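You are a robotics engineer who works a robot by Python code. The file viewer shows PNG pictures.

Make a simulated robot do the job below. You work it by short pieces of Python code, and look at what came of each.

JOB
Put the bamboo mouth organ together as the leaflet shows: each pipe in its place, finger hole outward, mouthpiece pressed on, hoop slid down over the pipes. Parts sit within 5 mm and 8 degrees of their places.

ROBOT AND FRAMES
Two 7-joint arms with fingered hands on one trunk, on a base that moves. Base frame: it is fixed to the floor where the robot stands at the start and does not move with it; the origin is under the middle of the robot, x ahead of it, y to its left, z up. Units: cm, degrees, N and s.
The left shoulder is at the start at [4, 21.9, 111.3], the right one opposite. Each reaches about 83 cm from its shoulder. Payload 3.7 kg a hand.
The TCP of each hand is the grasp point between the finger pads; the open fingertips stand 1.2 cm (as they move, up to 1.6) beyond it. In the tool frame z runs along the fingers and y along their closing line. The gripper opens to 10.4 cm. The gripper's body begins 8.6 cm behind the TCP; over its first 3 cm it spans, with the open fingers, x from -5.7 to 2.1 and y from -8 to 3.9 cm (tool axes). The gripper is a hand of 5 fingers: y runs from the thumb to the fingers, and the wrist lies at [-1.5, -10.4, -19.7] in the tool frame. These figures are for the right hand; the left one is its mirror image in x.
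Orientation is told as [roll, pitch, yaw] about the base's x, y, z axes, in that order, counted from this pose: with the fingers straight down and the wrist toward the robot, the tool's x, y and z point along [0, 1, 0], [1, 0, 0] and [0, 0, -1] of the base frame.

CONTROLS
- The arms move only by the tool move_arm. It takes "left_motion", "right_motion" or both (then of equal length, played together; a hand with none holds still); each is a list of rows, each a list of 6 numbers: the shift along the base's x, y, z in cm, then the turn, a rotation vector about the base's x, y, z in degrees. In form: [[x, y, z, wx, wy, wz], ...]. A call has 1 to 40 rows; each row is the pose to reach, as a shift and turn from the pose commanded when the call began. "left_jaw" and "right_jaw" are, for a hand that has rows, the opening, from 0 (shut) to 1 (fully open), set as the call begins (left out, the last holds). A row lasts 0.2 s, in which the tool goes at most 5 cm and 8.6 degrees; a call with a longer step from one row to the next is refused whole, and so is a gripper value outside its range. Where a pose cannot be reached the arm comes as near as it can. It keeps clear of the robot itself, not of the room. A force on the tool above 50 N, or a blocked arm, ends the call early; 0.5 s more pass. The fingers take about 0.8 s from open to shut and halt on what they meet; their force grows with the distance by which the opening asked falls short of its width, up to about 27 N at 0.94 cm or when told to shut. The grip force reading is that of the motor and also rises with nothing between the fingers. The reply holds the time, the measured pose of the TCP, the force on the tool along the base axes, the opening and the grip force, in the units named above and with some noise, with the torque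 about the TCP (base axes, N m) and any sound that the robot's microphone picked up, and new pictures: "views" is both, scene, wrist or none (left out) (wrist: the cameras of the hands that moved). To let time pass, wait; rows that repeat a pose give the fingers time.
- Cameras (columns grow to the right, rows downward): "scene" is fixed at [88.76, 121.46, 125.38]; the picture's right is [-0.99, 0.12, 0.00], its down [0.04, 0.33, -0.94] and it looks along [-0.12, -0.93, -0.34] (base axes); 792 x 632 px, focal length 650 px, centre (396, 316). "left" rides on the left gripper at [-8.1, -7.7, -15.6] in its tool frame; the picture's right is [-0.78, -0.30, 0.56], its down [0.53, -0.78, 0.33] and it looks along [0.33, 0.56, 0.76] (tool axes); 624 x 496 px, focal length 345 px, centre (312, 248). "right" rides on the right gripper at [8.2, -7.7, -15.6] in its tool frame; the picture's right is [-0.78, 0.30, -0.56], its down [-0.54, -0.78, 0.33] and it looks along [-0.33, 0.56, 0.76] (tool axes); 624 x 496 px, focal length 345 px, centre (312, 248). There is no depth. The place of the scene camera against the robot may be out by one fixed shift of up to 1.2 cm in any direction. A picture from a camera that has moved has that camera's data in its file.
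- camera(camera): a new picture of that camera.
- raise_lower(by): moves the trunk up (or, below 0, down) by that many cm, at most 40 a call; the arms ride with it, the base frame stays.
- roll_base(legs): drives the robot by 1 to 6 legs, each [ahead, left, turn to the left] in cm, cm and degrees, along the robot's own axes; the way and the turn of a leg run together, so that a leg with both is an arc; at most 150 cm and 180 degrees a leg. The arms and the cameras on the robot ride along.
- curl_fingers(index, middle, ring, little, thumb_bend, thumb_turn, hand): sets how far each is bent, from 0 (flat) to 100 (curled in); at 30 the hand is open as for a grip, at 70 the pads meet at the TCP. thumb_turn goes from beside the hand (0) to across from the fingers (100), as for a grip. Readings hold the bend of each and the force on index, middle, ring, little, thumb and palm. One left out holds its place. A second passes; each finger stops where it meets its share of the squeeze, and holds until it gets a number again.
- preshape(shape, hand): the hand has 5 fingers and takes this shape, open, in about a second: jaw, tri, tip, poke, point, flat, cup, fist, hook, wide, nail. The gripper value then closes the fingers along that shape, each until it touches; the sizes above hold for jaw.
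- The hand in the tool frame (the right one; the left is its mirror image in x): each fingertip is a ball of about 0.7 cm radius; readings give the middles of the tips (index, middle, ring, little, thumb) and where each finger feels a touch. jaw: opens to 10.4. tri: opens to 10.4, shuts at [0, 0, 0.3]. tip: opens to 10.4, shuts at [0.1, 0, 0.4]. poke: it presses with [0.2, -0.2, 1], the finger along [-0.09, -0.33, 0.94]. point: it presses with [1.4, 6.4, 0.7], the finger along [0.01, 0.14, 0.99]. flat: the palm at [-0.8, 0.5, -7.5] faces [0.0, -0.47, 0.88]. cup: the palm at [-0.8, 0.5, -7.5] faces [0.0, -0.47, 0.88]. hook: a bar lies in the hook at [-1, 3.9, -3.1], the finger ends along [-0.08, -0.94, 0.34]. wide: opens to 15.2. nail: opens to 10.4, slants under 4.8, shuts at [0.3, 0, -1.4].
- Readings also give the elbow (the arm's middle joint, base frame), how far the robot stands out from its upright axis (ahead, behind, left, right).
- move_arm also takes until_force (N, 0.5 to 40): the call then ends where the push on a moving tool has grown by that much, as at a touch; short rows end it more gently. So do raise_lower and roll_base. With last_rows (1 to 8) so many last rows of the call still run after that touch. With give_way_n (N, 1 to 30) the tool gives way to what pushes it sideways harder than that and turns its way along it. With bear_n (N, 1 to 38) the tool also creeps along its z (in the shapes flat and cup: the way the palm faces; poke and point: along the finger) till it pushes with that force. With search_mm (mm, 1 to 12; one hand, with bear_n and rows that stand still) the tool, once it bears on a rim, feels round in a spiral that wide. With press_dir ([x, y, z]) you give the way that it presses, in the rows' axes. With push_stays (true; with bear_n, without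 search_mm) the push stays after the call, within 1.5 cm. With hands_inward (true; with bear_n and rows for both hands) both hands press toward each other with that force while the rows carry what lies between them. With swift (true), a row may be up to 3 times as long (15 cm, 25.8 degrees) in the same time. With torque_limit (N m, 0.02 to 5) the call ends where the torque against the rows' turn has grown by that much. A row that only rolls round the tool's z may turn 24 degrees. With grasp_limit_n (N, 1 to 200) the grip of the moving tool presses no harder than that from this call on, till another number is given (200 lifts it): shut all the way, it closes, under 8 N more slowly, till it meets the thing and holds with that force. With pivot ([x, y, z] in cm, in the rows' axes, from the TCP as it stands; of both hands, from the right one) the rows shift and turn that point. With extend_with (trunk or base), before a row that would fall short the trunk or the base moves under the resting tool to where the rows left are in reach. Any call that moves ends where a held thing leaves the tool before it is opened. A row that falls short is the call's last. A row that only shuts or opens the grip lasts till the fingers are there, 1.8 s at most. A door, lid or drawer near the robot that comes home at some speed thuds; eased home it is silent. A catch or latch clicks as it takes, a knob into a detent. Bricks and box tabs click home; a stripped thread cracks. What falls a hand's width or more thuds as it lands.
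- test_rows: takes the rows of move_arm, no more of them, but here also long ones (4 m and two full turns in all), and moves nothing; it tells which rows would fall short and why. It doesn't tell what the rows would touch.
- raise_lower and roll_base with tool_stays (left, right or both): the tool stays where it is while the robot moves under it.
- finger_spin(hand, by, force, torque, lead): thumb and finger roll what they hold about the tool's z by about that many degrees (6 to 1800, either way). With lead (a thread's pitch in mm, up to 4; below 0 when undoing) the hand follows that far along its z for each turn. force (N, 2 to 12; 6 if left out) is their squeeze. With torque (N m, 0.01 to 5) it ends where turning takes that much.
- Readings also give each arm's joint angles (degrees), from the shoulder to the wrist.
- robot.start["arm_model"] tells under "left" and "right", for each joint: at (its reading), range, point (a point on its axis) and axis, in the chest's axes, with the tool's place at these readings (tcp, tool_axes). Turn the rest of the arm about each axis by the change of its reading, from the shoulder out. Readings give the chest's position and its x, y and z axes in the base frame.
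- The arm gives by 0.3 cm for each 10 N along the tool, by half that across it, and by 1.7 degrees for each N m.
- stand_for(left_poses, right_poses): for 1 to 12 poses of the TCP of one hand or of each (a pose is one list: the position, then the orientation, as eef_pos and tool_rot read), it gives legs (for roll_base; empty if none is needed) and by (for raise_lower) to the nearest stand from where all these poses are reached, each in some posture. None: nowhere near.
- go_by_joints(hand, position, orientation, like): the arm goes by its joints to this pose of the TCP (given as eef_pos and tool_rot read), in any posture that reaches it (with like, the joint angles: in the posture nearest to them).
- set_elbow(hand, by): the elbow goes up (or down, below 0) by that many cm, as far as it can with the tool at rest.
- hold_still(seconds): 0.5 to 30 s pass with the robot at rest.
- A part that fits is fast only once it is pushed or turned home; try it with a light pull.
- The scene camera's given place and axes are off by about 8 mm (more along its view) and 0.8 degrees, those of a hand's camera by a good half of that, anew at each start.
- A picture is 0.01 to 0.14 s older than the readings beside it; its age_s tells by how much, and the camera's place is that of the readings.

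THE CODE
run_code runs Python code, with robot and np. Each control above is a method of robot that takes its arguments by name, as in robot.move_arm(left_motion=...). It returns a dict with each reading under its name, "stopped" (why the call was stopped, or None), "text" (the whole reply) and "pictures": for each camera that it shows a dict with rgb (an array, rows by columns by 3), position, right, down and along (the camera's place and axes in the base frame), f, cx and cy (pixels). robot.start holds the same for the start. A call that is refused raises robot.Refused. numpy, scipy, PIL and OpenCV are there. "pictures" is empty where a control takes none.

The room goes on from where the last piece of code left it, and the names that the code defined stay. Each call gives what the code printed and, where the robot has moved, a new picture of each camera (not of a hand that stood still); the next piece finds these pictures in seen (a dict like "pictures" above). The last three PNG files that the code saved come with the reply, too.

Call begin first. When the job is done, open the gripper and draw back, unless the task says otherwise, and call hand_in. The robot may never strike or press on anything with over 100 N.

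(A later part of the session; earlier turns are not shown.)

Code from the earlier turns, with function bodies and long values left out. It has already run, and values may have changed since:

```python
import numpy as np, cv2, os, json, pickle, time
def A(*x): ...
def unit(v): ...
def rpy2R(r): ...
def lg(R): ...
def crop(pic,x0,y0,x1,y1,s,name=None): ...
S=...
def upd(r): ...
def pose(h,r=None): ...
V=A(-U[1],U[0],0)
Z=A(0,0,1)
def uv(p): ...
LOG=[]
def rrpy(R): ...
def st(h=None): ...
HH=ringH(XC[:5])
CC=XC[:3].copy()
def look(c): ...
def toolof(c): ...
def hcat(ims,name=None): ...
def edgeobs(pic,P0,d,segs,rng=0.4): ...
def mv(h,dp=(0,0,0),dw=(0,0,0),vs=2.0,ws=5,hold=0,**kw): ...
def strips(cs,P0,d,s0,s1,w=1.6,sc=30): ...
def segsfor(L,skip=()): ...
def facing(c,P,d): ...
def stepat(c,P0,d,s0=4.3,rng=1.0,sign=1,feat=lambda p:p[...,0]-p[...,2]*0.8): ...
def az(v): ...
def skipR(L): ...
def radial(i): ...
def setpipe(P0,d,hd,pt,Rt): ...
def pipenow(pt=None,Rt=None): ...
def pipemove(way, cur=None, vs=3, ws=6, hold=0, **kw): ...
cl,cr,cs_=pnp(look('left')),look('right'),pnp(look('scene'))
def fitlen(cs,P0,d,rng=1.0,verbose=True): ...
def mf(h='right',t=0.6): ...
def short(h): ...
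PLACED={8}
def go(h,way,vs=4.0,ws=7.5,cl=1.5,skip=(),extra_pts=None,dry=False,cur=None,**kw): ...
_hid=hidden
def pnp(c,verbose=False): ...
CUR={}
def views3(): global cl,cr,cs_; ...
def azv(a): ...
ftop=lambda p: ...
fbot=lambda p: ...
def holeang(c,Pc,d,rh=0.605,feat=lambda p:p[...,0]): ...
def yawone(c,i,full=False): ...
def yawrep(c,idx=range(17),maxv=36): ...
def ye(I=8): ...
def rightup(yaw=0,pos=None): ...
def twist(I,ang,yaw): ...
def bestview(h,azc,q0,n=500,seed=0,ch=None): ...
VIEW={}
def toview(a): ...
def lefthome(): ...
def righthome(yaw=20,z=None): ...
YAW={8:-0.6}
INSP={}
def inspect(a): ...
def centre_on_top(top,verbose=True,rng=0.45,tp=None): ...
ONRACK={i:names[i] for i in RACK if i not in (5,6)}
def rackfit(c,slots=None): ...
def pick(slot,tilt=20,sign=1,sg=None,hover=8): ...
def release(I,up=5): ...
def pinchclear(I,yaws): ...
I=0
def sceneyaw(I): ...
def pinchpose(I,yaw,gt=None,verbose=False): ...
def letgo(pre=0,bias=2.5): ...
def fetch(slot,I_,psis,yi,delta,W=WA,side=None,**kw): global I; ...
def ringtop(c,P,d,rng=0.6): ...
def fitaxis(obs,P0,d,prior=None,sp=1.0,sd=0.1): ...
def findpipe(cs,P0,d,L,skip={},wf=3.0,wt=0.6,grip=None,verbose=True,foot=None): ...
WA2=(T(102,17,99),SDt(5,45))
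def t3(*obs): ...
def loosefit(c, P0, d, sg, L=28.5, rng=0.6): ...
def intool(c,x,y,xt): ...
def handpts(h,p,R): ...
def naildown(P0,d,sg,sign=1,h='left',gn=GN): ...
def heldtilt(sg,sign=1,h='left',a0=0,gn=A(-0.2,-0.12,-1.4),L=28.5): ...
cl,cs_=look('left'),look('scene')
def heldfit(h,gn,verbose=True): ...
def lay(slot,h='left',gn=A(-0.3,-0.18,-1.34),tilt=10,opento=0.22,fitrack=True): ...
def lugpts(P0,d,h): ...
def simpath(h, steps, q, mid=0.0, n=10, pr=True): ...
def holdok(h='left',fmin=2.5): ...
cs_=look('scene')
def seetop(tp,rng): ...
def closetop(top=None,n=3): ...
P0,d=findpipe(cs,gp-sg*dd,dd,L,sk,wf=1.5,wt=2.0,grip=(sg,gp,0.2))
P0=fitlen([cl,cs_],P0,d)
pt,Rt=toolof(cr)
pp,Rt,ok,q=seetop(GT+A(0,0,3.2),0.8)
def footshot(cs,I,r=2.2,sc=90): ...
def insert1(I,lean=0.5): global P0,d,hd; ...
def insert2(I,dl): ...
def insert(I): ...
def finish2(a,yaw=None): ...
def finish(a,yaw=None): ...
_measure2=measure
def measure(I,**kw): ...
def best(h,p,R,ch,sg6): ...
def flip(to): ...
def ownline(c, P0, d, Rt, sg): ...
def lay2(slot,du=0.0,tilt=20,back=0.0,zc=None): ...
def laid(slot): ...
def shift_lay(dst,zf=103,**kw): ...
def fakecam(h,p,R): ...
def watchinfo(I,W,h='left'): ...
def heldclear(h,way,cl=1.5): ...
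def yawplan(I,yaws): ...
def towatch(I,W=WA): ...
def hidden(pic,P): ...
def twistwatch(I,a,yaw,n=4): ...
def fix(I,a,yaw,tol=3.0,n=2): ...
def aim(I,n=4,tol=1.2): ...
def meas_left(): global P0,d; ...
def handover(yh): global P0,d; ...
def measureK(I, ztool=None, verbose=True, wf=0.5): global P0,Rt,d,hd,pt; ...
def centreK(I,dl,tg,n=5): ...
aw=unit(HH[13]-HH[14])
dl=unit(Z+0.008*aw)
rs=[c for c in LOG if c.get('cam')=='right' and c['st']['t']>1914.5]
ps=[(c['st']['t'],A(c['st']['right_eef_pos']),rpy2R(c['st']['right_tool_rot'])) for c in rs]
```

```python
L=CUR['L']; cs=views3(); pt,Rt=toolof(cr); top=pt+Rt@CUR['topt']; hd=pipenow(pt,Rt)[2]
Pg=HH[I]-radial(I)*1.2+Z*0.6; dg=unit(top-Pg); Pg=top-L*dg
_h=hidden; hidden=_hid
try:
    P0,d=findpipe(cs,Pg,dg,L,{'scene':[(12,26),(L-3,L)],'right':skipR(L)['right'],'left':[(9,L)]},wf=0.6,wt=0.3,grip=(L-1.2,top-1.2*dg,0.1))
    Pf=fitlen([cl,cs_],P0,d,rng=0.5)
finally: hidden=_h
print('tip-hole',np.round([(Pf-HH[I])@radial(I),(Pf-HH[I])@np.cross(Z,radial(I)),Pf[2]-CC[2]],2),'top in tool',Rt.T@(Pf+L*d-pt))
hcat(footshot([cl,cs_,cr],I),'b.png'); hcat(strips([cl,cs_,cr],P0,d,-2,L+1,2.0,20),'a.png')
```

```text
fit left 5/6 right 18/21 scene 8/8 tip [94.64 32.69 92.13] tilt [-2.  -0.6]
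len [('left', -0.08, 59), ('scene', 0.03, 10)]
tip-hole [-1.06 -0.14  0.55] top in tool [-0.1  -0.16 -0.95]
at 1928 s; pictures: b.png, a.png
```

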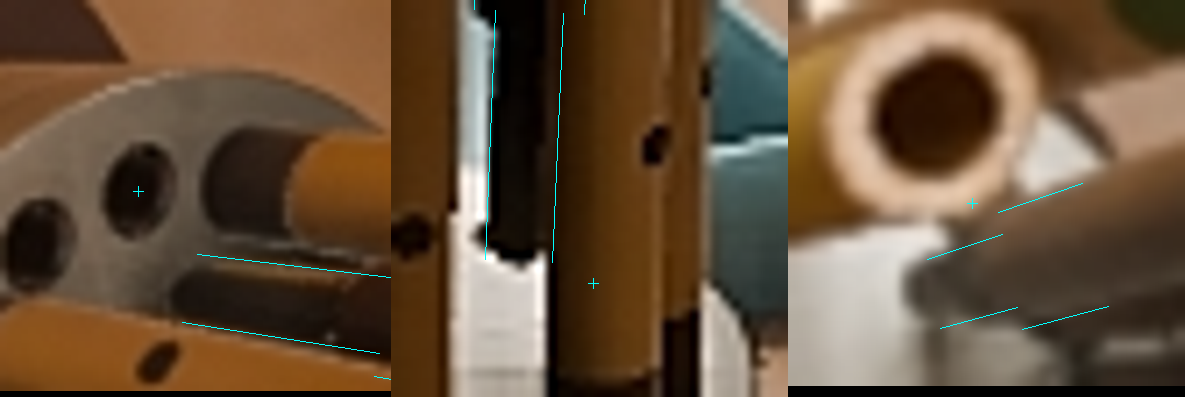

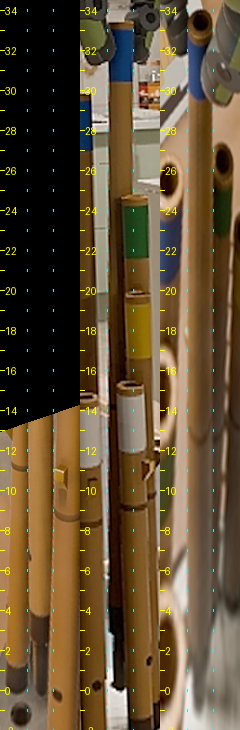

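```python
P0=Pf; setpipe(P0,d,hd,pt,Rt); CUR['topt']=Rt.T@(P0+L*d-pt)
def measureK(I,verbose=True,wf=0.5,maxjump=0.5):
    global pt,Rt,P0,d,hd
    L=CUR['L']; mf('right',0.7); cs=views3(); pt,Rt=toolof(cr); Pm,dm,hd=pipenow(pt,Rt)
    top=pt+Rt@CUR['topt']; d=unit(top-Pm); P0=top-L*d
    for it,rng in enumerate((wf,0.25,0.2)):
        ob=[o for o in edgeobs(cl,P0,d,segsfor(min(L,16)),rng) if o['q']>0.6]
        if len(ob)<3: raise RuntimeError('K: edges lost')
        n=ob[0]['n']; a=np.median([o['c']*(L/(L-o['s']))*(o['n']@n) for o in ob]); P0=P0+a*n; d=unit(top-P0); P0=top-L*d
        ds,g=stepat(cl,P0,d,s0=4.4,rng=0.7 if it==0 else 0.3); m=facing(cl,P0+4.4*d,d); v_=unit(cl['position']-(P0+4.4*d)); de=-ds*(v_@m)/(v_@d)*L/(L-4.4)
        if g<20: raise RuntimeError('K: collar lost')
        P0=P0+de*m; d=unit(top-P0); P0=top-L*d
    orr=[(c['cam'][0],round(o['s']),round(float(o['c']),2)) for c in (cr,cs_) for o in edgeobs(c,P0,d,segsfor(L,skipR(L).get(c['cam'],())),0.3) if o['s']<20][::2]
    if verbose: print('K: n %d g %.0f'%(len(ob),g),'vs model',uv(P0-Pm).round(2),'tip-hole',np.round([(P0-HH[I])@radial(I),(P0-HH[I])@np.cross(Z,radial(I)),P0[2]-CC[2]],2),'tilt',np.round(uv(d)[:2]*57.3,1),'others',orr)
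    if np.linalg.norm(P0-Pm)>maxjump: raise RuntimeError('K: jump')
    setpipe(P0,d,hd,pt,Rt)
tg_=np.cross(Z,radial(I))
try:
    pipemove([(HH[I]-radial(I)*0.6+tg_*0.2+Z*0.6,unit(d+dl),radial(I)),(HH[I]+tg_*0.15+Z*0.55,dl,radial(I))],cur=(pt,Rt),vs=0.3,ws=0.6,hold=1); measureK(I,wf=0.35)
    if np.linalg.norm((P0-HH[I])[:2])>0.14: centreK(I,dl,HH[I]+Z*0.55+aw*0.04,n=3)
finally: hcat(footshot([cl,cs_,cr],I),'b.png'); print(short('right'))
```

```text
K: n 10 g 60 vs model [0.02 0.16 0.  ] tip-hole [-0.12  0.26  0.59] tilt [-0.1 -0.6] others []
K: n 10 g 63 vs model [-0.03 -0.25 -0.  ] tip-hole [-0.02  0.15  0.5 ] tilt [ 0.  -0.1] others []
op 0.39 gf 3.9 ff [3.4, 3.5] [[0.19, 1.1, 0.57], [-0.01, -1.31, 0.38]]
at 1931 s; pictures: scene, b.png
```

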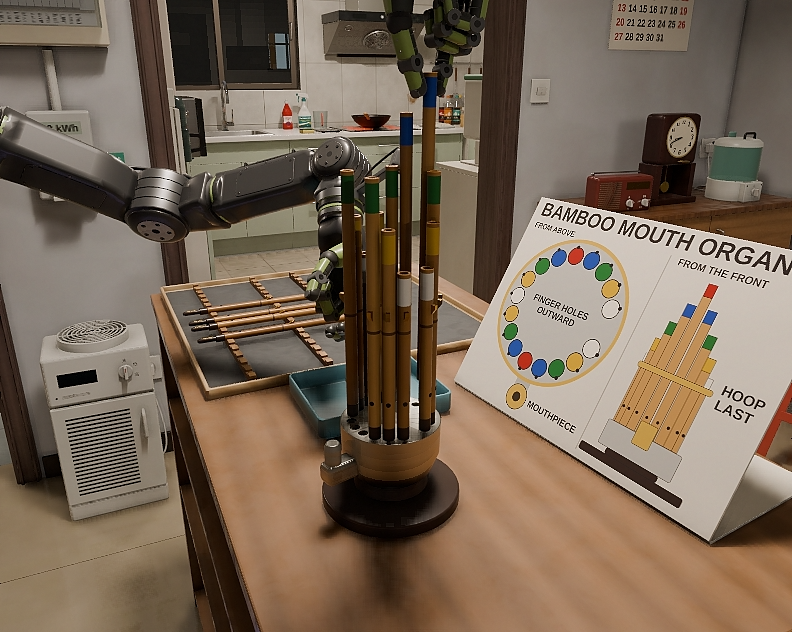

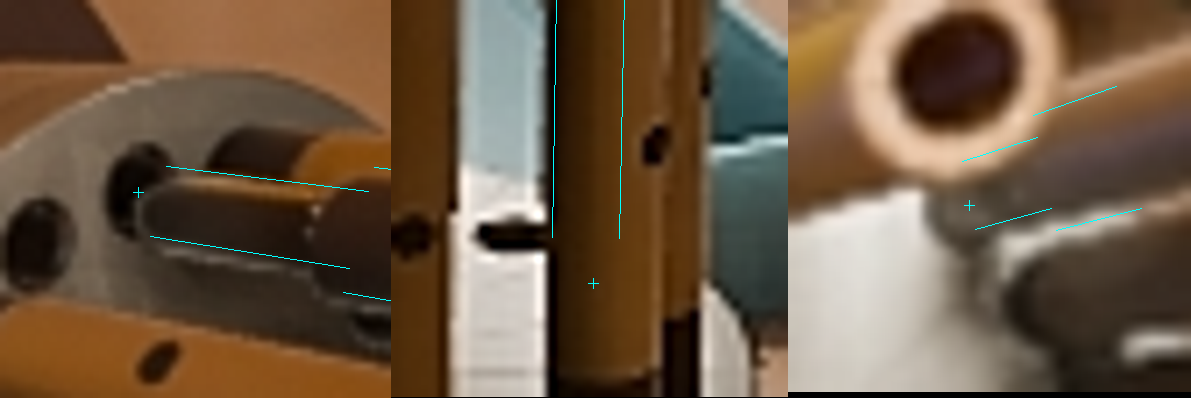

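```python
P0=P0+azv(115)*0.15; d=unit(pt+Rt@CUR['topt']-P0); setpipe(P0,d,hd,pt,Rt)
pipemove([(HH[I]+Z*0.45,dl,radial(I))],cur=(pt,Rt),vs=0.3,ws=0.6,hold=1); mf('right',0.7)
cs=views3(); pt,Rt=toolof(cr); P0,d,hd=pipenow(pt,Rt); print(np.round([(P0-HH[I])@radial(I),(P0-HH[I])@tg_,P0[2]-CC[2]],2))
hcat(footshot([cl,cr],I,r=1.8,sc=170),'b.png'); print(short('right'))
```

```text
[ 0.16 -0.1   0.45]
op 0.39 gf 2.9 ff [3.4, 3.5] [[0.19, 1.1, 0.57], [-0.01, -1.31, 0.38]]
at 1932 s; pictures: scene, b.png
```

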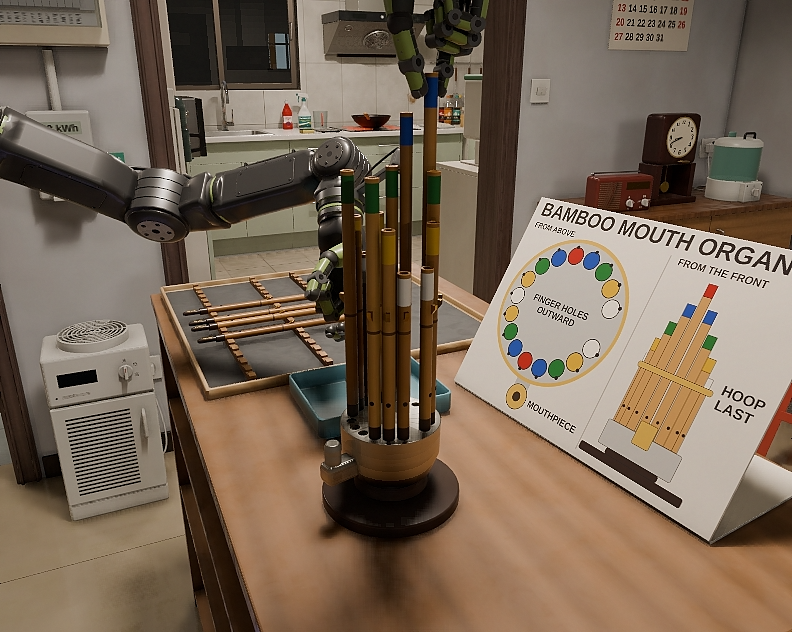

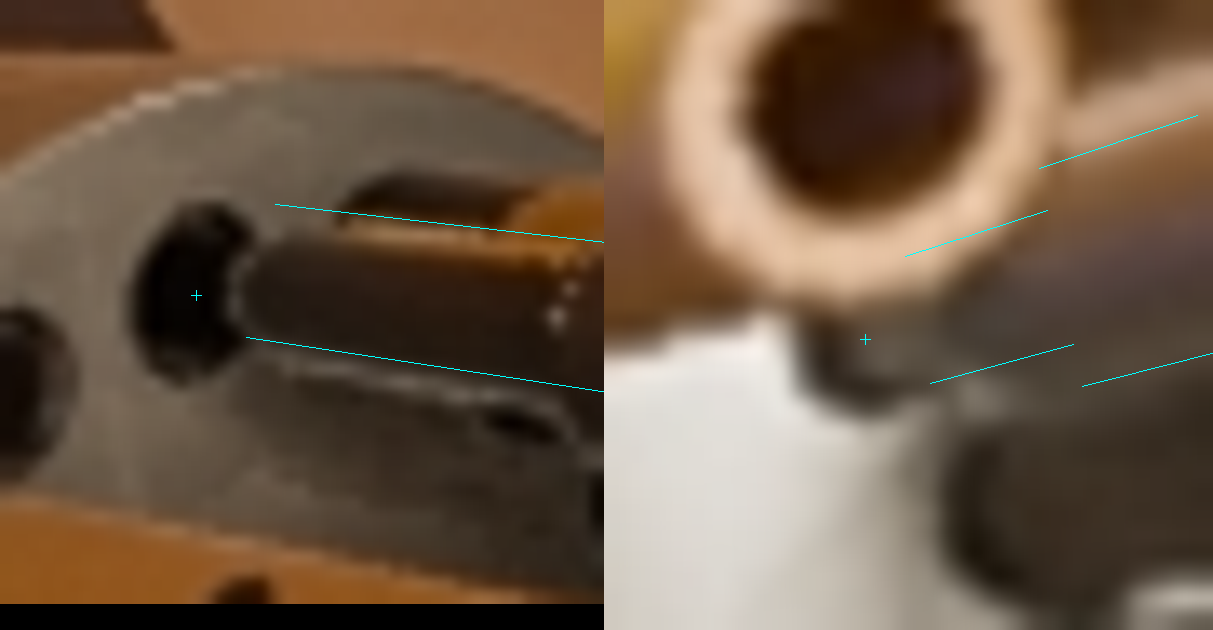

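```python
P0=HH[I]-azv(71)*0.08+Z*0.45; d=unit(pt+Rt@CUR['topt']-P0); setpipe(P0,d,hd,pt,Rt)
def insert2K(I,dl):
    L=CUR['L']; rd_=radial(I)
    r=pipemove([(HH[I]-Z*0.6,dl,rd_),(HH[I]-Z*2.6,unit(dl+Z),rd_)],cur=(pt,Rt),vs=0.25,ws=1,until_force=2.0,hold=1)
    if r['stopped']: raise RuntimeError('blocked '+str(mf()))
    measureK(I,wf=0.3)
    if np.linalg.norm((P0-HH[I])[:2])>0.3 or abs(P0[2]-CC[2]+2.6)>0.3: raise RuntimeError('not in')
    top=P0+(L-1.5)*d; mv('right',(HH[I]-top)*A(1,1,0)+Z*(CC[2]-3.03-P0[2]),vs=0.15,hold=1); print('seat',mf())
try: insert2K(I,dl)
finally: crop(look('left'),350,100,624,260,5).save('b.png'); print(short('right'))
```

```text
K: n 12 g 57 vs model [-0.38  0.09  0.  ] tip-hole [ 0.16 -0.2  -2.53] tilt [ 0.3 -0.7] others [('r', 8, -0.05), ('r', 10, -0.04)]
seat [-0.28 -0.2   0.73]
op 0.40 gf 3.1 ff [3.6, 3.6] [[0.06, 0.97, 0.51], [-0.01, -1.31, 0.38]]
at 1938 s; pictures: scene, right, b.png
```

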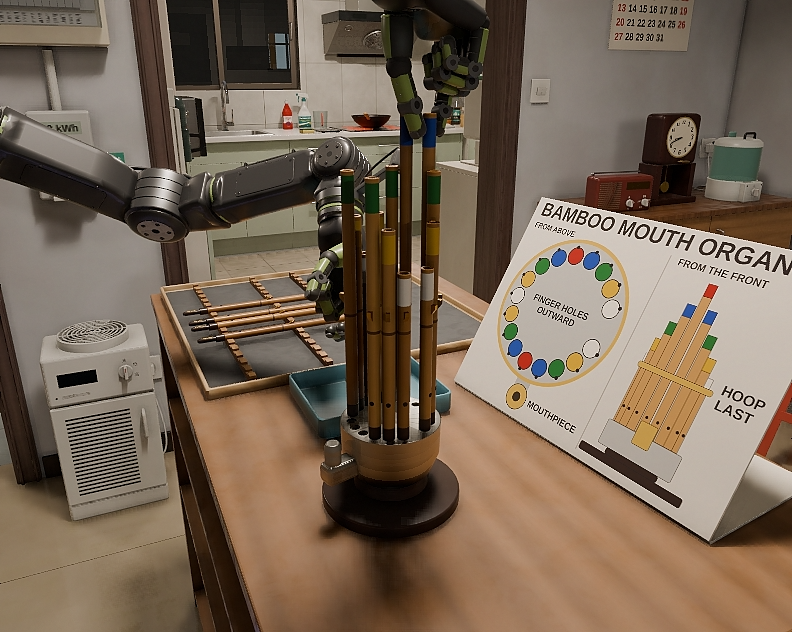

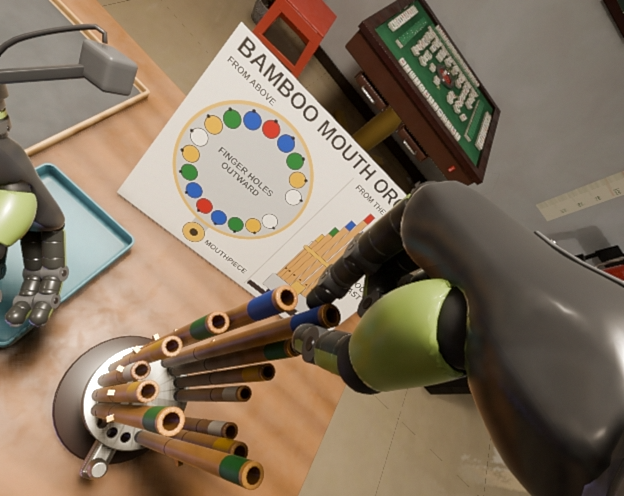

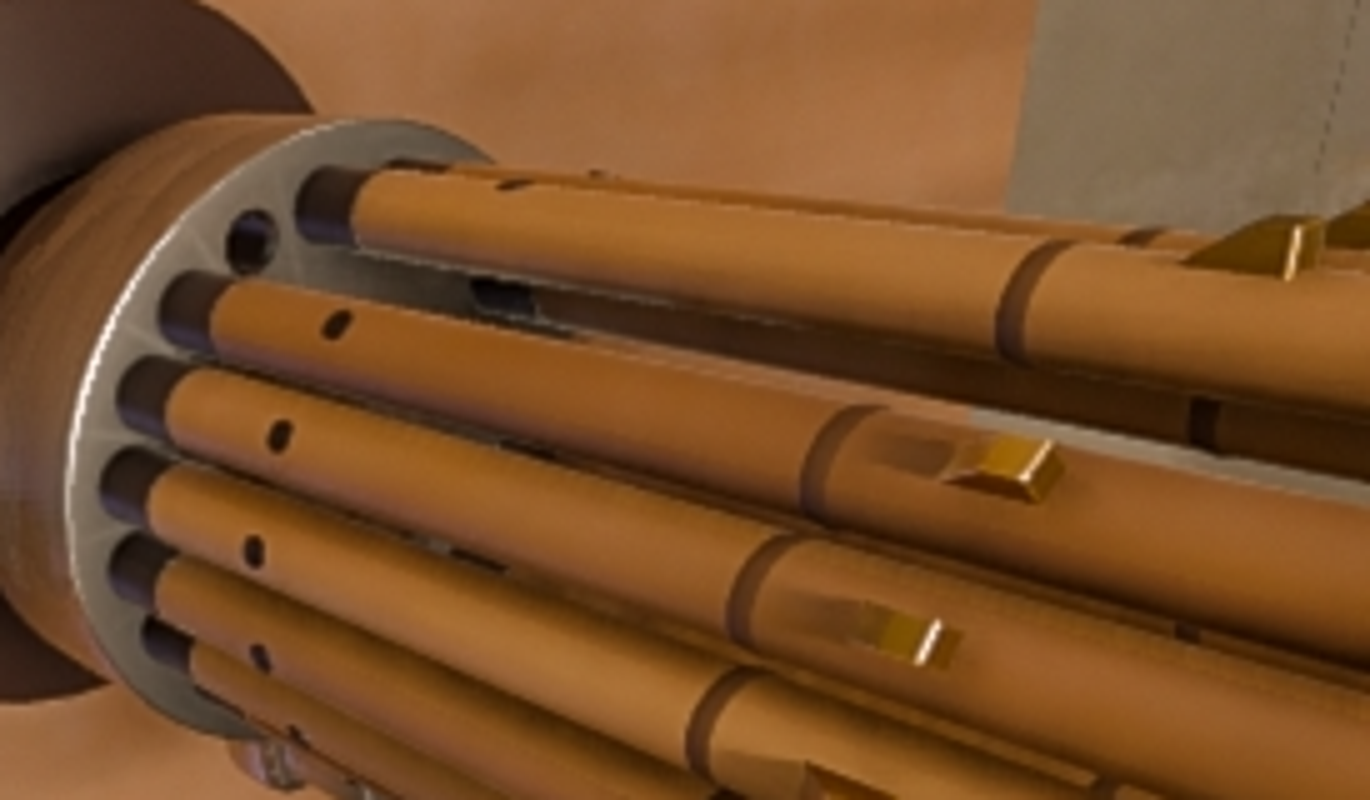

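```python
_,p38,R38=VIEW[38]
for dv in (0,3,5,6): print(dv,watchinfo(13,(p38+V*dv,R38)))
VIEW[20]=('left',p38+V*5,R38)
way=[(pose('left')[0]-V*2,pose('left')[1]),(p38-V*3+Z*1.5,R38),(p38+V*5,R38)]
print(heldclear('left',way)); go('left',way); st('left')
PLACED.add(I); aim(I); PLACED.discard(I)
```

```text
0 az 49 dist 15 camz 118.2 vis [0, 2, 4, 6, 8, 10, 12] clear 9.5 obst 8.2
3 az 41 dist 13 camz 118.2 vis [0, 2, 4, 6, 8, 10, 12, 14] clear 6.7 obst 5.8
5 az 33 dist 12 camz 118.2 vis [0, 2, 4, 6, 8, 10, 12, 14, 16] clear 4.7 obst 4.3
6 az 29 dist 11 camz 118.2 vis [0, 2, 4, 6, 8, 10, 12, 14, 16] clear 3.7 obst 3.7
5.816872853285186
Traceback (most recent call last):
  File "code195", line 6, in <module>
    print(heldclear('left',way)); go('left',way); st('left')
                                  ~~^^^^^^^^^^^^
  File "code56", line 19, in go
    if not t.startswith('every'): raise RuntimeError(t[:500])
                                  ^^^^^^^^^^^^^^^^^^^^^^^^^^^
RuntimeError: left hand would fall short: row 8 (row 8: the arm is stretched; short by 2.6 cm and 0.0 degrees; no clear posture reaches the last pose from here; it does with the base 10.0 cm ahead and 0.0 to the left; it does with the tool turned by [-16.0, 23.0, 11.0] degrees about the base axes; with extend_with the robot looks for a place from which the rows are in reach)
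left fingertips at the last pose, as now bent (base frame): [[73.2, 52.3, 97.5], [74.1, 50.9, 96.8], [75.4, 47.0, 102.4], [75.8, 45.7, 1
at 1938 s; pictures: scene
```

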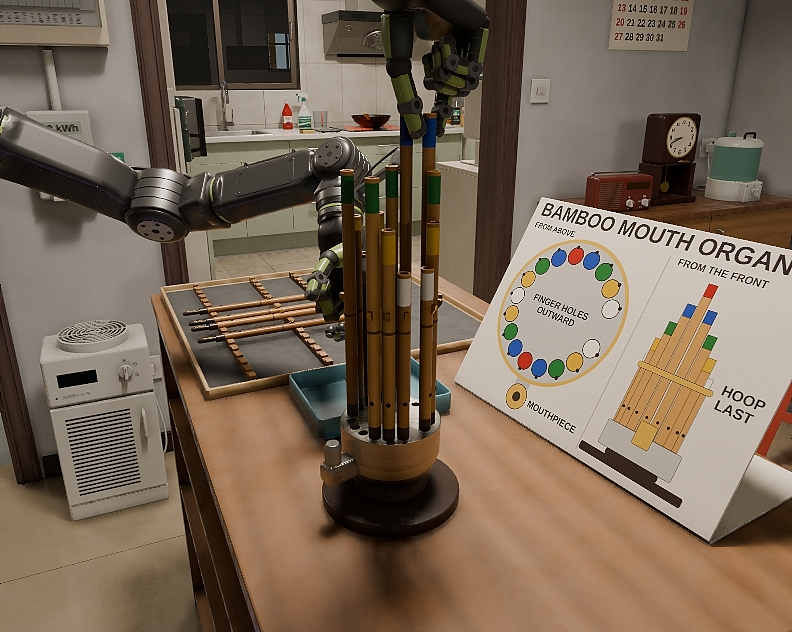

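```python
del VIEW[20]
way=[(pose('left')[0]-V*2,pose('left')[1]),(p38-V*4+Z*1.5,R38),(p38,R38)]
print(heldclear('left',way)); go('left',way)
for k in range(2): print(yawone(pnp(look('left')),I,True))
yi=rrpy(pose('right')[1])[2]; release(I); righthome()
c38=pnp(look('left')); print('after',yawone(c38,I,True)); yawrep(c38)
lefthome(); inspect(-22)
```

```text
10.532746215604694
(-4.677807243827431, 0.4261351227760315, 7.0495517609796785, array([-0.02, -0.07, -0.02]))
(-4.35605592980761, 0.4171421527862549, 7.053407281942043, array([-0.02, -0.07, -0.02]))
after (-2.8782468996781745, 0.4309360980987549, 7.014798933068246, array([ 0.  , -0.04,  0.01]))
  yaw left pipe 10: -0.3 (view -30 q 0.56 s 6.92) [-0.01  0.05]
  yaw left pipe 11: +0.7 (view -5 q 0.61 s 6.92) [-0.01  0.02 -0.01]
  yaw right pipe 13: +0.4 (view -30 q 0.57 s 6.92) [-0.03]
  yaw right pipe 14: -3.6 (view -6 q 0.58 s 6.92) [-0.04  0.    0.02]
  yaw right pipe 15: +2.9 (view 18 q 0.58 s 6.98) [-0.   -0.05]
at 1954 s; pictures: scene, right, left
```

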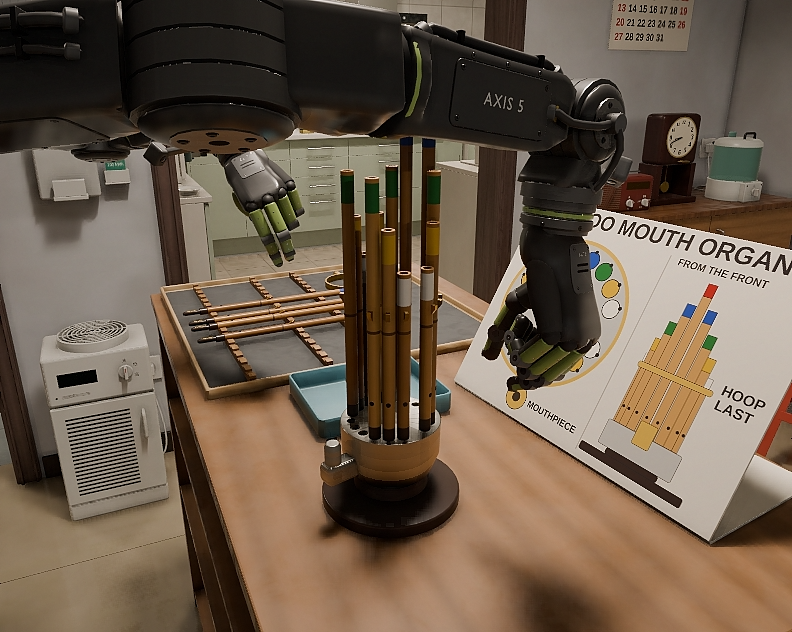

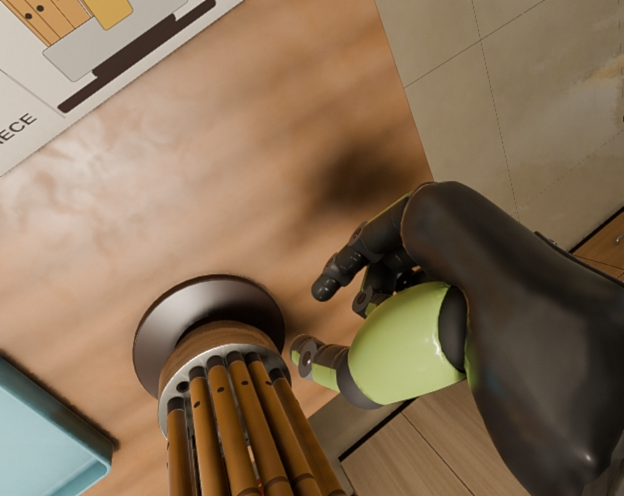

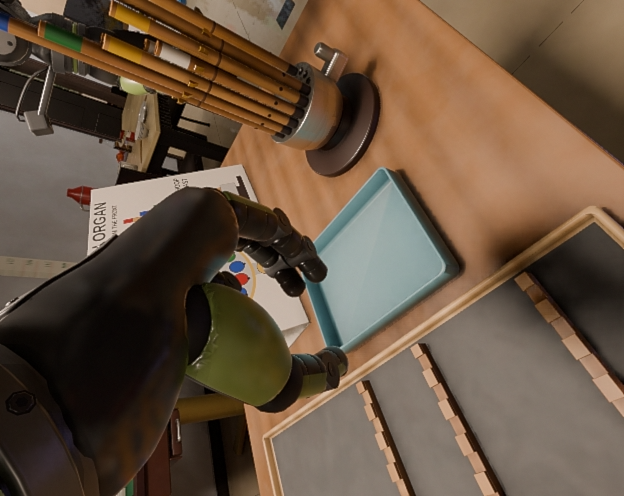

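```python
righthome(); upd(robot.set_elbow(hand='left',by=-8)); st('left')
def measure(I,**kw):
    mf('right',0.7); _measure2(I,**kw); tt=Rt.T@(P0+CUR['L']*d-pt)
    if 'topt' in CUR and abs(tt[2]-CUR['topt'][2])>0.3: raise RuntimeError('length jumped %s vs %s'%(tt,CUR['topt']))
    if 'topt' not in CUR: CUR['topt']=tt; print('   top in tool',tt.round(2))
fetch(6,5,[-10,-20,-30],50,20,W=WA2)
```

```text
left uv [100.    -0.19 101.98] rpy [ 19.8   0.  -89.8] F [-0.4  0.6 -0.3] op 3.63 q [ 52  39 -42 115  75 -78 -38] elb [121. -32. 107.]
pinch clearance [(35, 2.7), (50, 2.7), (65, 2.7)]
pick off [-0.28 -0.32  2.83] dz 0.20 own 0.03 n 8/4
pick off [-0.04  0.05  0.8 ] dz 0.18 own 0.02 n 7/4
left op 0.84 gf 9.3 ff [4.9, 3.3, 8.1] [[-0.89, 1.13, 0.41], [0.78, 1.0, 0.37], [0.02, -1.16, 0.28]]
left uv [101.58  13.05 106.47] rpy [  90.2    0.4 -100.2] F [-0.1  0.3 -0.3] op 0.7 q [  9  14 -38 131  16 -37 -86] elb [135. -20.  92.]
fit left 8/8 right 10/11 scene 19/20 tip [101.19  12.37  92.8 ] tilt [-0.2  2.8]
fit left 8/8 right 10/11 scene 20/20 tip [101.22  13.03  92.76] tilt [-0.4 -0.1]
 top [ 0.2  -0.18  2.05] 0.89
pinch [ 0.15 -0.12 -1.15] -> [ 0.18 -0.05 -1.15] 0.89 op 1.00 gf 5.6 ff [5.7, 5.7] [[0.01, 1.1, 0.38], [0.09, -1.2, 0.29]]
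 hole az 146.4 view -1 q 0.54 s 6.99 n 8
fit left 12/14 right 19/21 scene 23/23 tip [101.54  13.34  92.72] tilt [-0.6 -1.3]
 hole az 146.9 view -3 q 0.52 s 6.97 n 9
top in tool [ 0.17 -0.09 -1.44]
turn 20 arc 62
right uv [104.46  30.74 124.5 ] rpy [ 0.6 -0.7 57.8] F [-0.9  0.7 -0.9] op 1.05 q [127  62 -94 104 123 -76 -11] elb [129.  58. 132.]
op 1.05 gf 6.0 ff [5.6, 5.7] [[0.01, 1.1, 0.38], [0.09, -1.2, 0.29]]
held clearance 7.2
fit left 10/15 right 7/19 scene 23/23 tip [104.51  30.75  92.48] tilt [0.3 0. ]
   vs model [ 0.05  0.08 -0.  ] tip-hole [ 3.03 -0.    0.95]
   top in tool [ 0.22 -0.15 -1.44]
at 1999 s; pictures: scene, right, left, a.png
```

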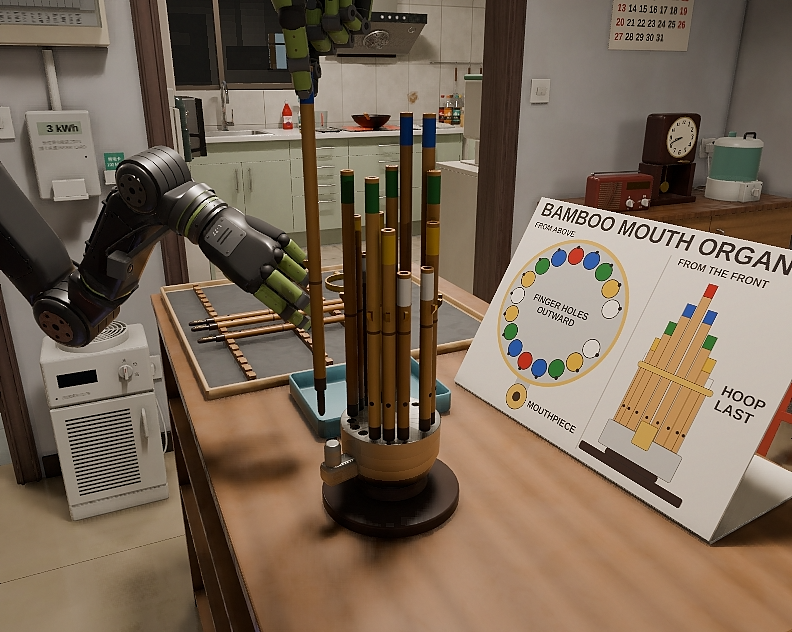

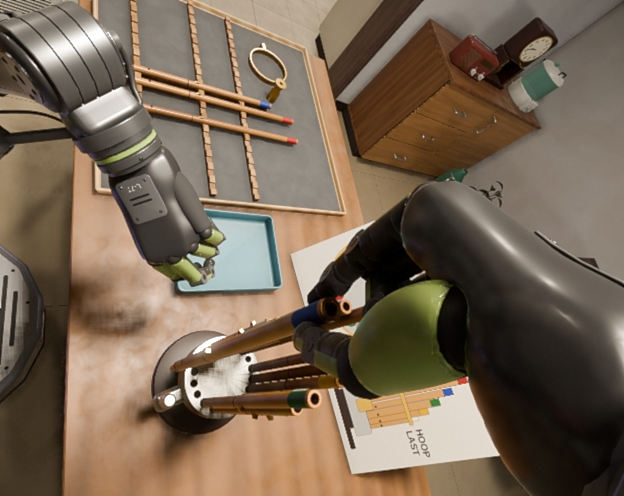

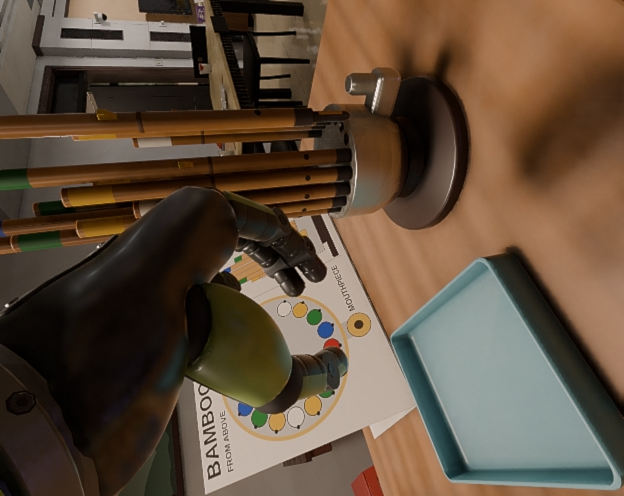

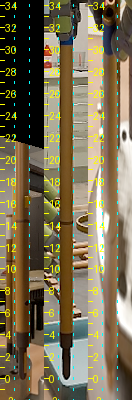

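```python
try: dl=insert1(I)
finally: hcat(footshot([cl,cs_,cr],I,r=2.0,sc=120),'b.png'); print(short('right'))
```

```text
fit left 13/17 right 20/20 scene 19/23 tip [101.67  31.57  92.21] tilt [0.1 0.5]
   vs model [-0.09  0.15 -0.04] tip-hole [ 0.07 -0.01  0.64]
op 1.05 gf 5.8 ff [5.7, 5.7] [[0.01, 1.1, 0.38], [0.09, -1.2, 0.29]]
at 2003 s; pictures: scene, right, b.png
```

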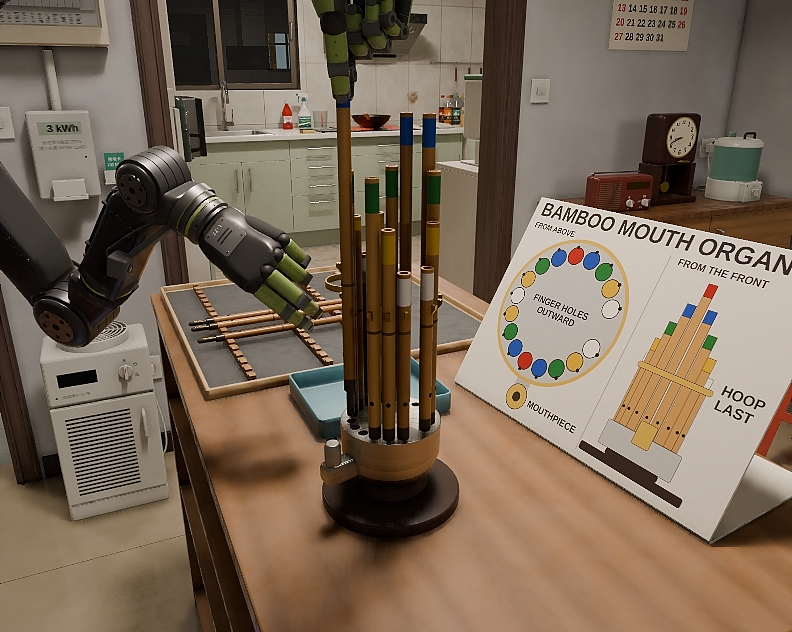

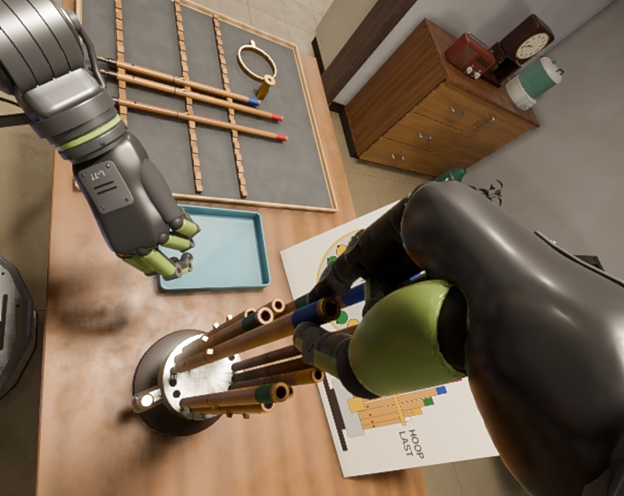

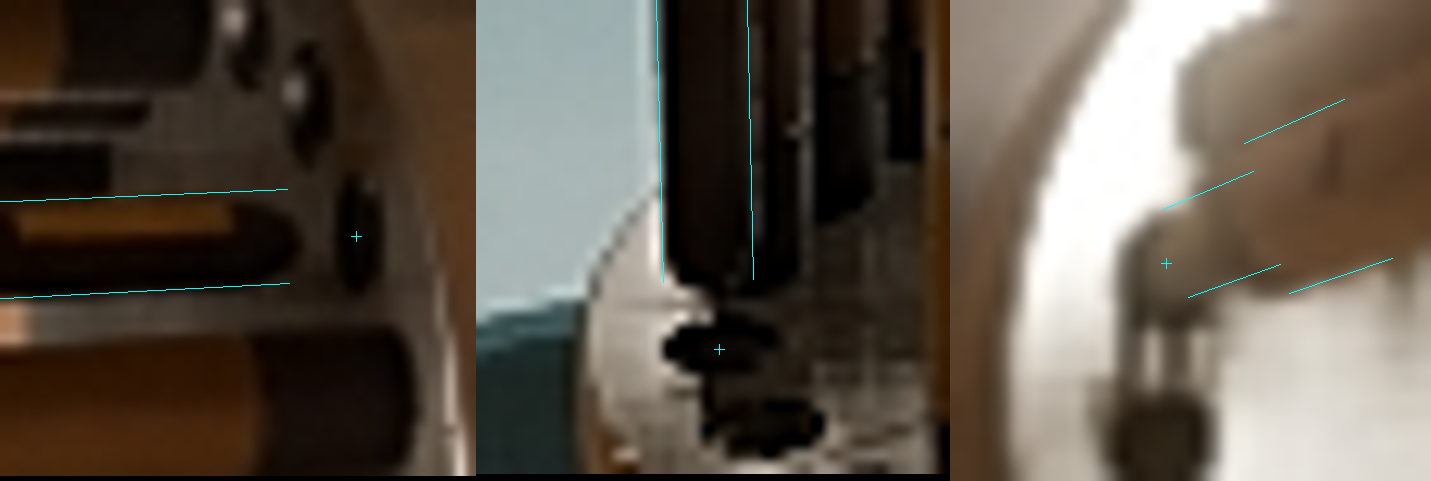

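```python
def leftview(a):
    h,p,R=VIEW[a]; p0,Ra=pose('left'); way=([(p0-V*2,Ra)] if uv(p0)[1]>12 else [])+[(p-V*5+Z*1.5,R),(p,R)]
    print('held clearance %.1f'%heldclear('left',way)); go('left',way)
def finish3(a,yaw=None):
    leftview(a); aim(I); yi=rrpy(pose('right')[1])[2]; release(I); righthome()
    c=pnp(look('left')); INSP[a]=c; YAW.update(yawrep(c)); fix(I,a,yi if yaw is None else yaw); print({k:round(v,1) for k,v in sorted(YAW.items())})
insert2(I,dl); finish3(145)
```

```text
fit left 11/13 right 4/18 scene 16/20 tip [101.57  31.68  88.88] tilt [ 0.1 -0.1]
   vs model [ 0.08 -0.04 -0.05] tip-hole [-0.06  0.06 -2.69]
seat [ 0.36 -0.06  0.19]
held clearance 8.4
  aim 2.6 view -25 q 0.64 s 7.04 [-0.01 -0.01]
  aim 4.1 view -25 q 0.63 s 7.03 [-0.02 -0.01 -0.09]
  aim -0.9 view -25 q 0.65 s 7.05 [0.01 0.02]
  yaw left pipe 5: -4.2 (view -25 q 0.63 s 7.02) [0.01 0.02]
  yaw left pipe 6: -1.5 (view 1 q 0.63 s 7.04) [0.   0.   0.07]
  yaw left pipe 7: -3.2 (view 28 q 0.60 s 7.05) [ 0.02 -0.02  0.07]
  pinched -2.5 q 0.65 [0.03 0.04 0.02]
  pinched -1.0 q 0.66 [0.02 0.04]
  yaw left pipe 5: -2.0 (view -23 q 0.63 s 7.02) [ 0.01  0.01 -0.  ]
  yaw left pipe 6: -1.1 (view 3 q 0.65 s 7.03) [0.02 0.02 0.09]
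  yaw left pipe 7: -2.5 (view 30 q 0.60 s 7.04) [ 0.03 -0.    0.08]
{0: -2.2, 1: -2.1, 2: -1.5, 5: -2.0, 6: -1.1, 7: -2.5, 8: -1.5, 9: -1.8, 10: -0.3, 11: 0.4, 13: 0.4, 14: -3.6, 15: 2.9, 16: -2.3}
at 2037 s; pictures: scene, right, left
```

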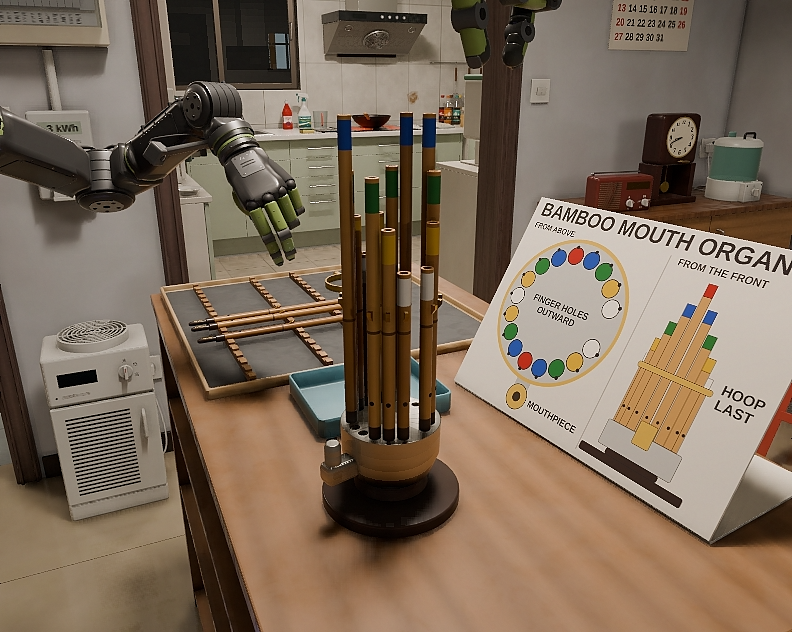

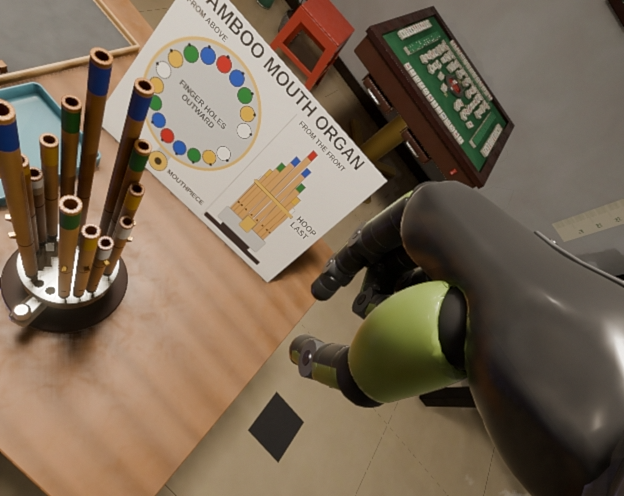

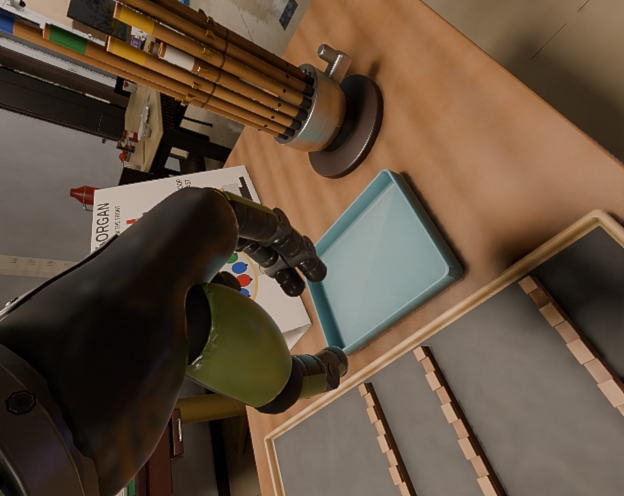

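```python
upd(robot.set_elbow(hand='left',by=-5))
pick(9,sign=1); print(short('left'),S['last'].get('left_touch')); shift_lay(13,zf=100,zc=91); print(ONRACK)
```

```text
pick off [-0.42 -0.04  2.87] dz 0.09 own 0.00 n 8/3
pick off [ 0.17 -0.15  0.87] dz 0.12 own 0.01 n 7/3
left op 1.05 gf 9.4 ff [4.0, 4.1, 8.1] [[-0.93, 1.05, 0.39], [0.91, 1.15, 0.39], [-0.01, -1.22, 0.19]]
op 1.00 gf 9.1 ff [4.4, 3.7, 8.0] [[-0.93, 1.05, 0.39], [0.91, 1.15, 0.39], [-0.01, -1.22, 0.19]] [[-0.88, 0.63, 0.29], [0.89, 0.62, 0.24], None, None, [-0.04, -0.68, 0.35]]
fit left 10/10 right 0/0 scene 11/14 tip [110.73 -21.26 100.32] tilt [-57.3  -0.2]
 dt [1.   0.01 0.02] g [-0.01 -0.09  0.27]
 rack dv -0.03 dz 0.16 n 1 tip [ 0.16 -0.02  2.07] top [ 0.16 -0.26  2.34]
 rack dv -0.05 dz 0.16 n 1 tip [-0.04  0.08  0.84] top [-0.04  0.09  0.9 ]
 laid [ 0.04 -0.13 -0.12] [ 0.04 -0.15 -0.08] op 1.00 gf 8.9 ff [4.4, 3.7, 8.0] [[-0.93, 1.05, 0.39], [0.91, 1.15, 0.39], [-0.01, -1.22, 0.19]]
 after [(11, -0.01), (13, 0.01)]
{8: 'B', 11: 'R', 13: 'R'}
at 2062 s; pictures: scene, left
```

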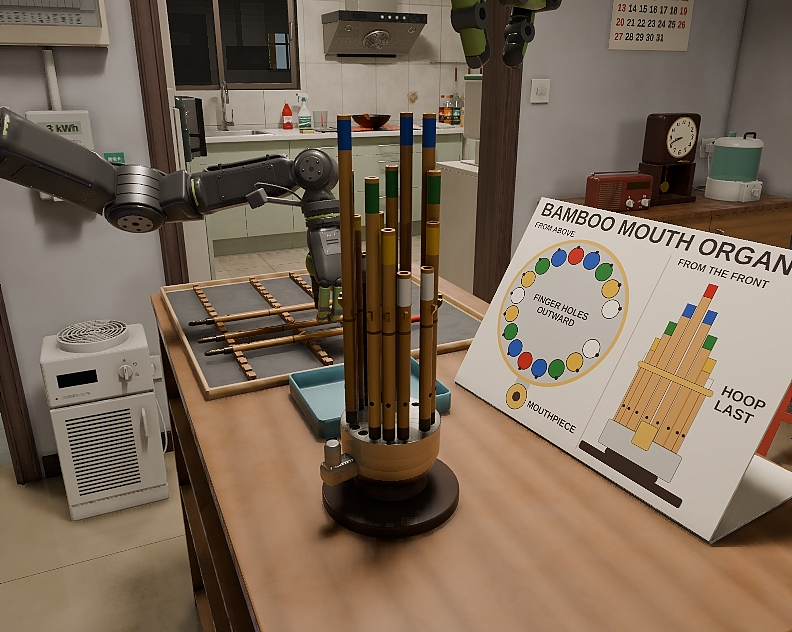

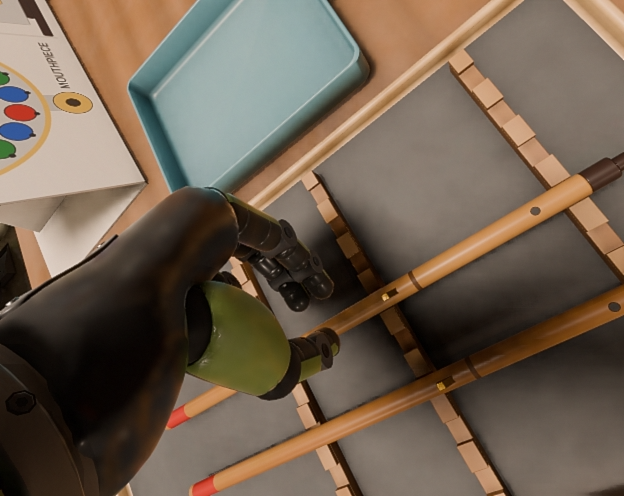

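```python
fetch(8,3,[0,-8,-18],22,45,W=WA2)
```

```text
pinch clearance [(7, 2.0), (22, 1.6), (37, 1.0)]
pick off [-0.1  -0.2   2.86] dz 0.22 own 0.02 n 8/3
pick off [-0.04 -0.08  0.77] dz 0.20 own 0.02 n 7/3
left op 0.72 gf 9.2 ff [4.8, 4.2, 8.6] [[-0.87, 1.14, 0.5], [0.94, 1.03, 0.42], [0.03, -1.17, 0.27]]
left uv [101.37  12.94 106.5 ] rpy [ 89.9  -0.1 -90. ] F [-0.1 -0.4 -1. ] op 0.58 q [  9  10 -45 131 -10 -42 -68] elb [136. -17.  92.]
fit left 8/8 right 10/11 scene 20/20 tip [101.23  12.64  92.9 ] tilt [-0.7  0.9]
 top [-0.02 -0.17  2.05] 0.9
pinch [ 0.13 -0.04 -1.15] -> [ 0.18 -0.21 -1.15] 0.8 op 0.52 gf 5.4 ff [6.4, 6.3] [[0.06, 1.1, 0.5], [0.07, -1.17, 0.31]]
 hole az 156.4 view -3 q 0.60 s 7.00 n 8
fit left 15/15 right 12/21 scene 23/23 tip [101.27  12.43  92.97] tilt [-0.6  1.1]
 hole az 157.2 view -4 q 0.61 s 7.01 n 9
top in tool [ 0.09 -0.08 -1.12]
turn 49 arc 103
right uv [103.98  35.54 124.98] rpy [-0.2 -0.3 29.6] F [0.5 0.3 0.5] op 0.6 q [ 136   68 -100  110  108  -78   16] elb [132.  60. 132.]
op 0.60 gf 6.1 ff [6.0, 6.0] [[0.08, 1.07, 0.44], [0.01, -1.2, 0.31]]
held clearance 11.9
fit left 14/16 right 11/19 scene 23/23 tip [105.14  35.77  92.48] tilt [-1.5 -0.5]
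   vs model [ 0.96  0.31 -0.04] tip-hole [ 3.96 -0.23  0.92]
   top in tool [ 0.14 -0.09 -1.06]
at 2101 s; pictures: scene, right, left, a.png
```

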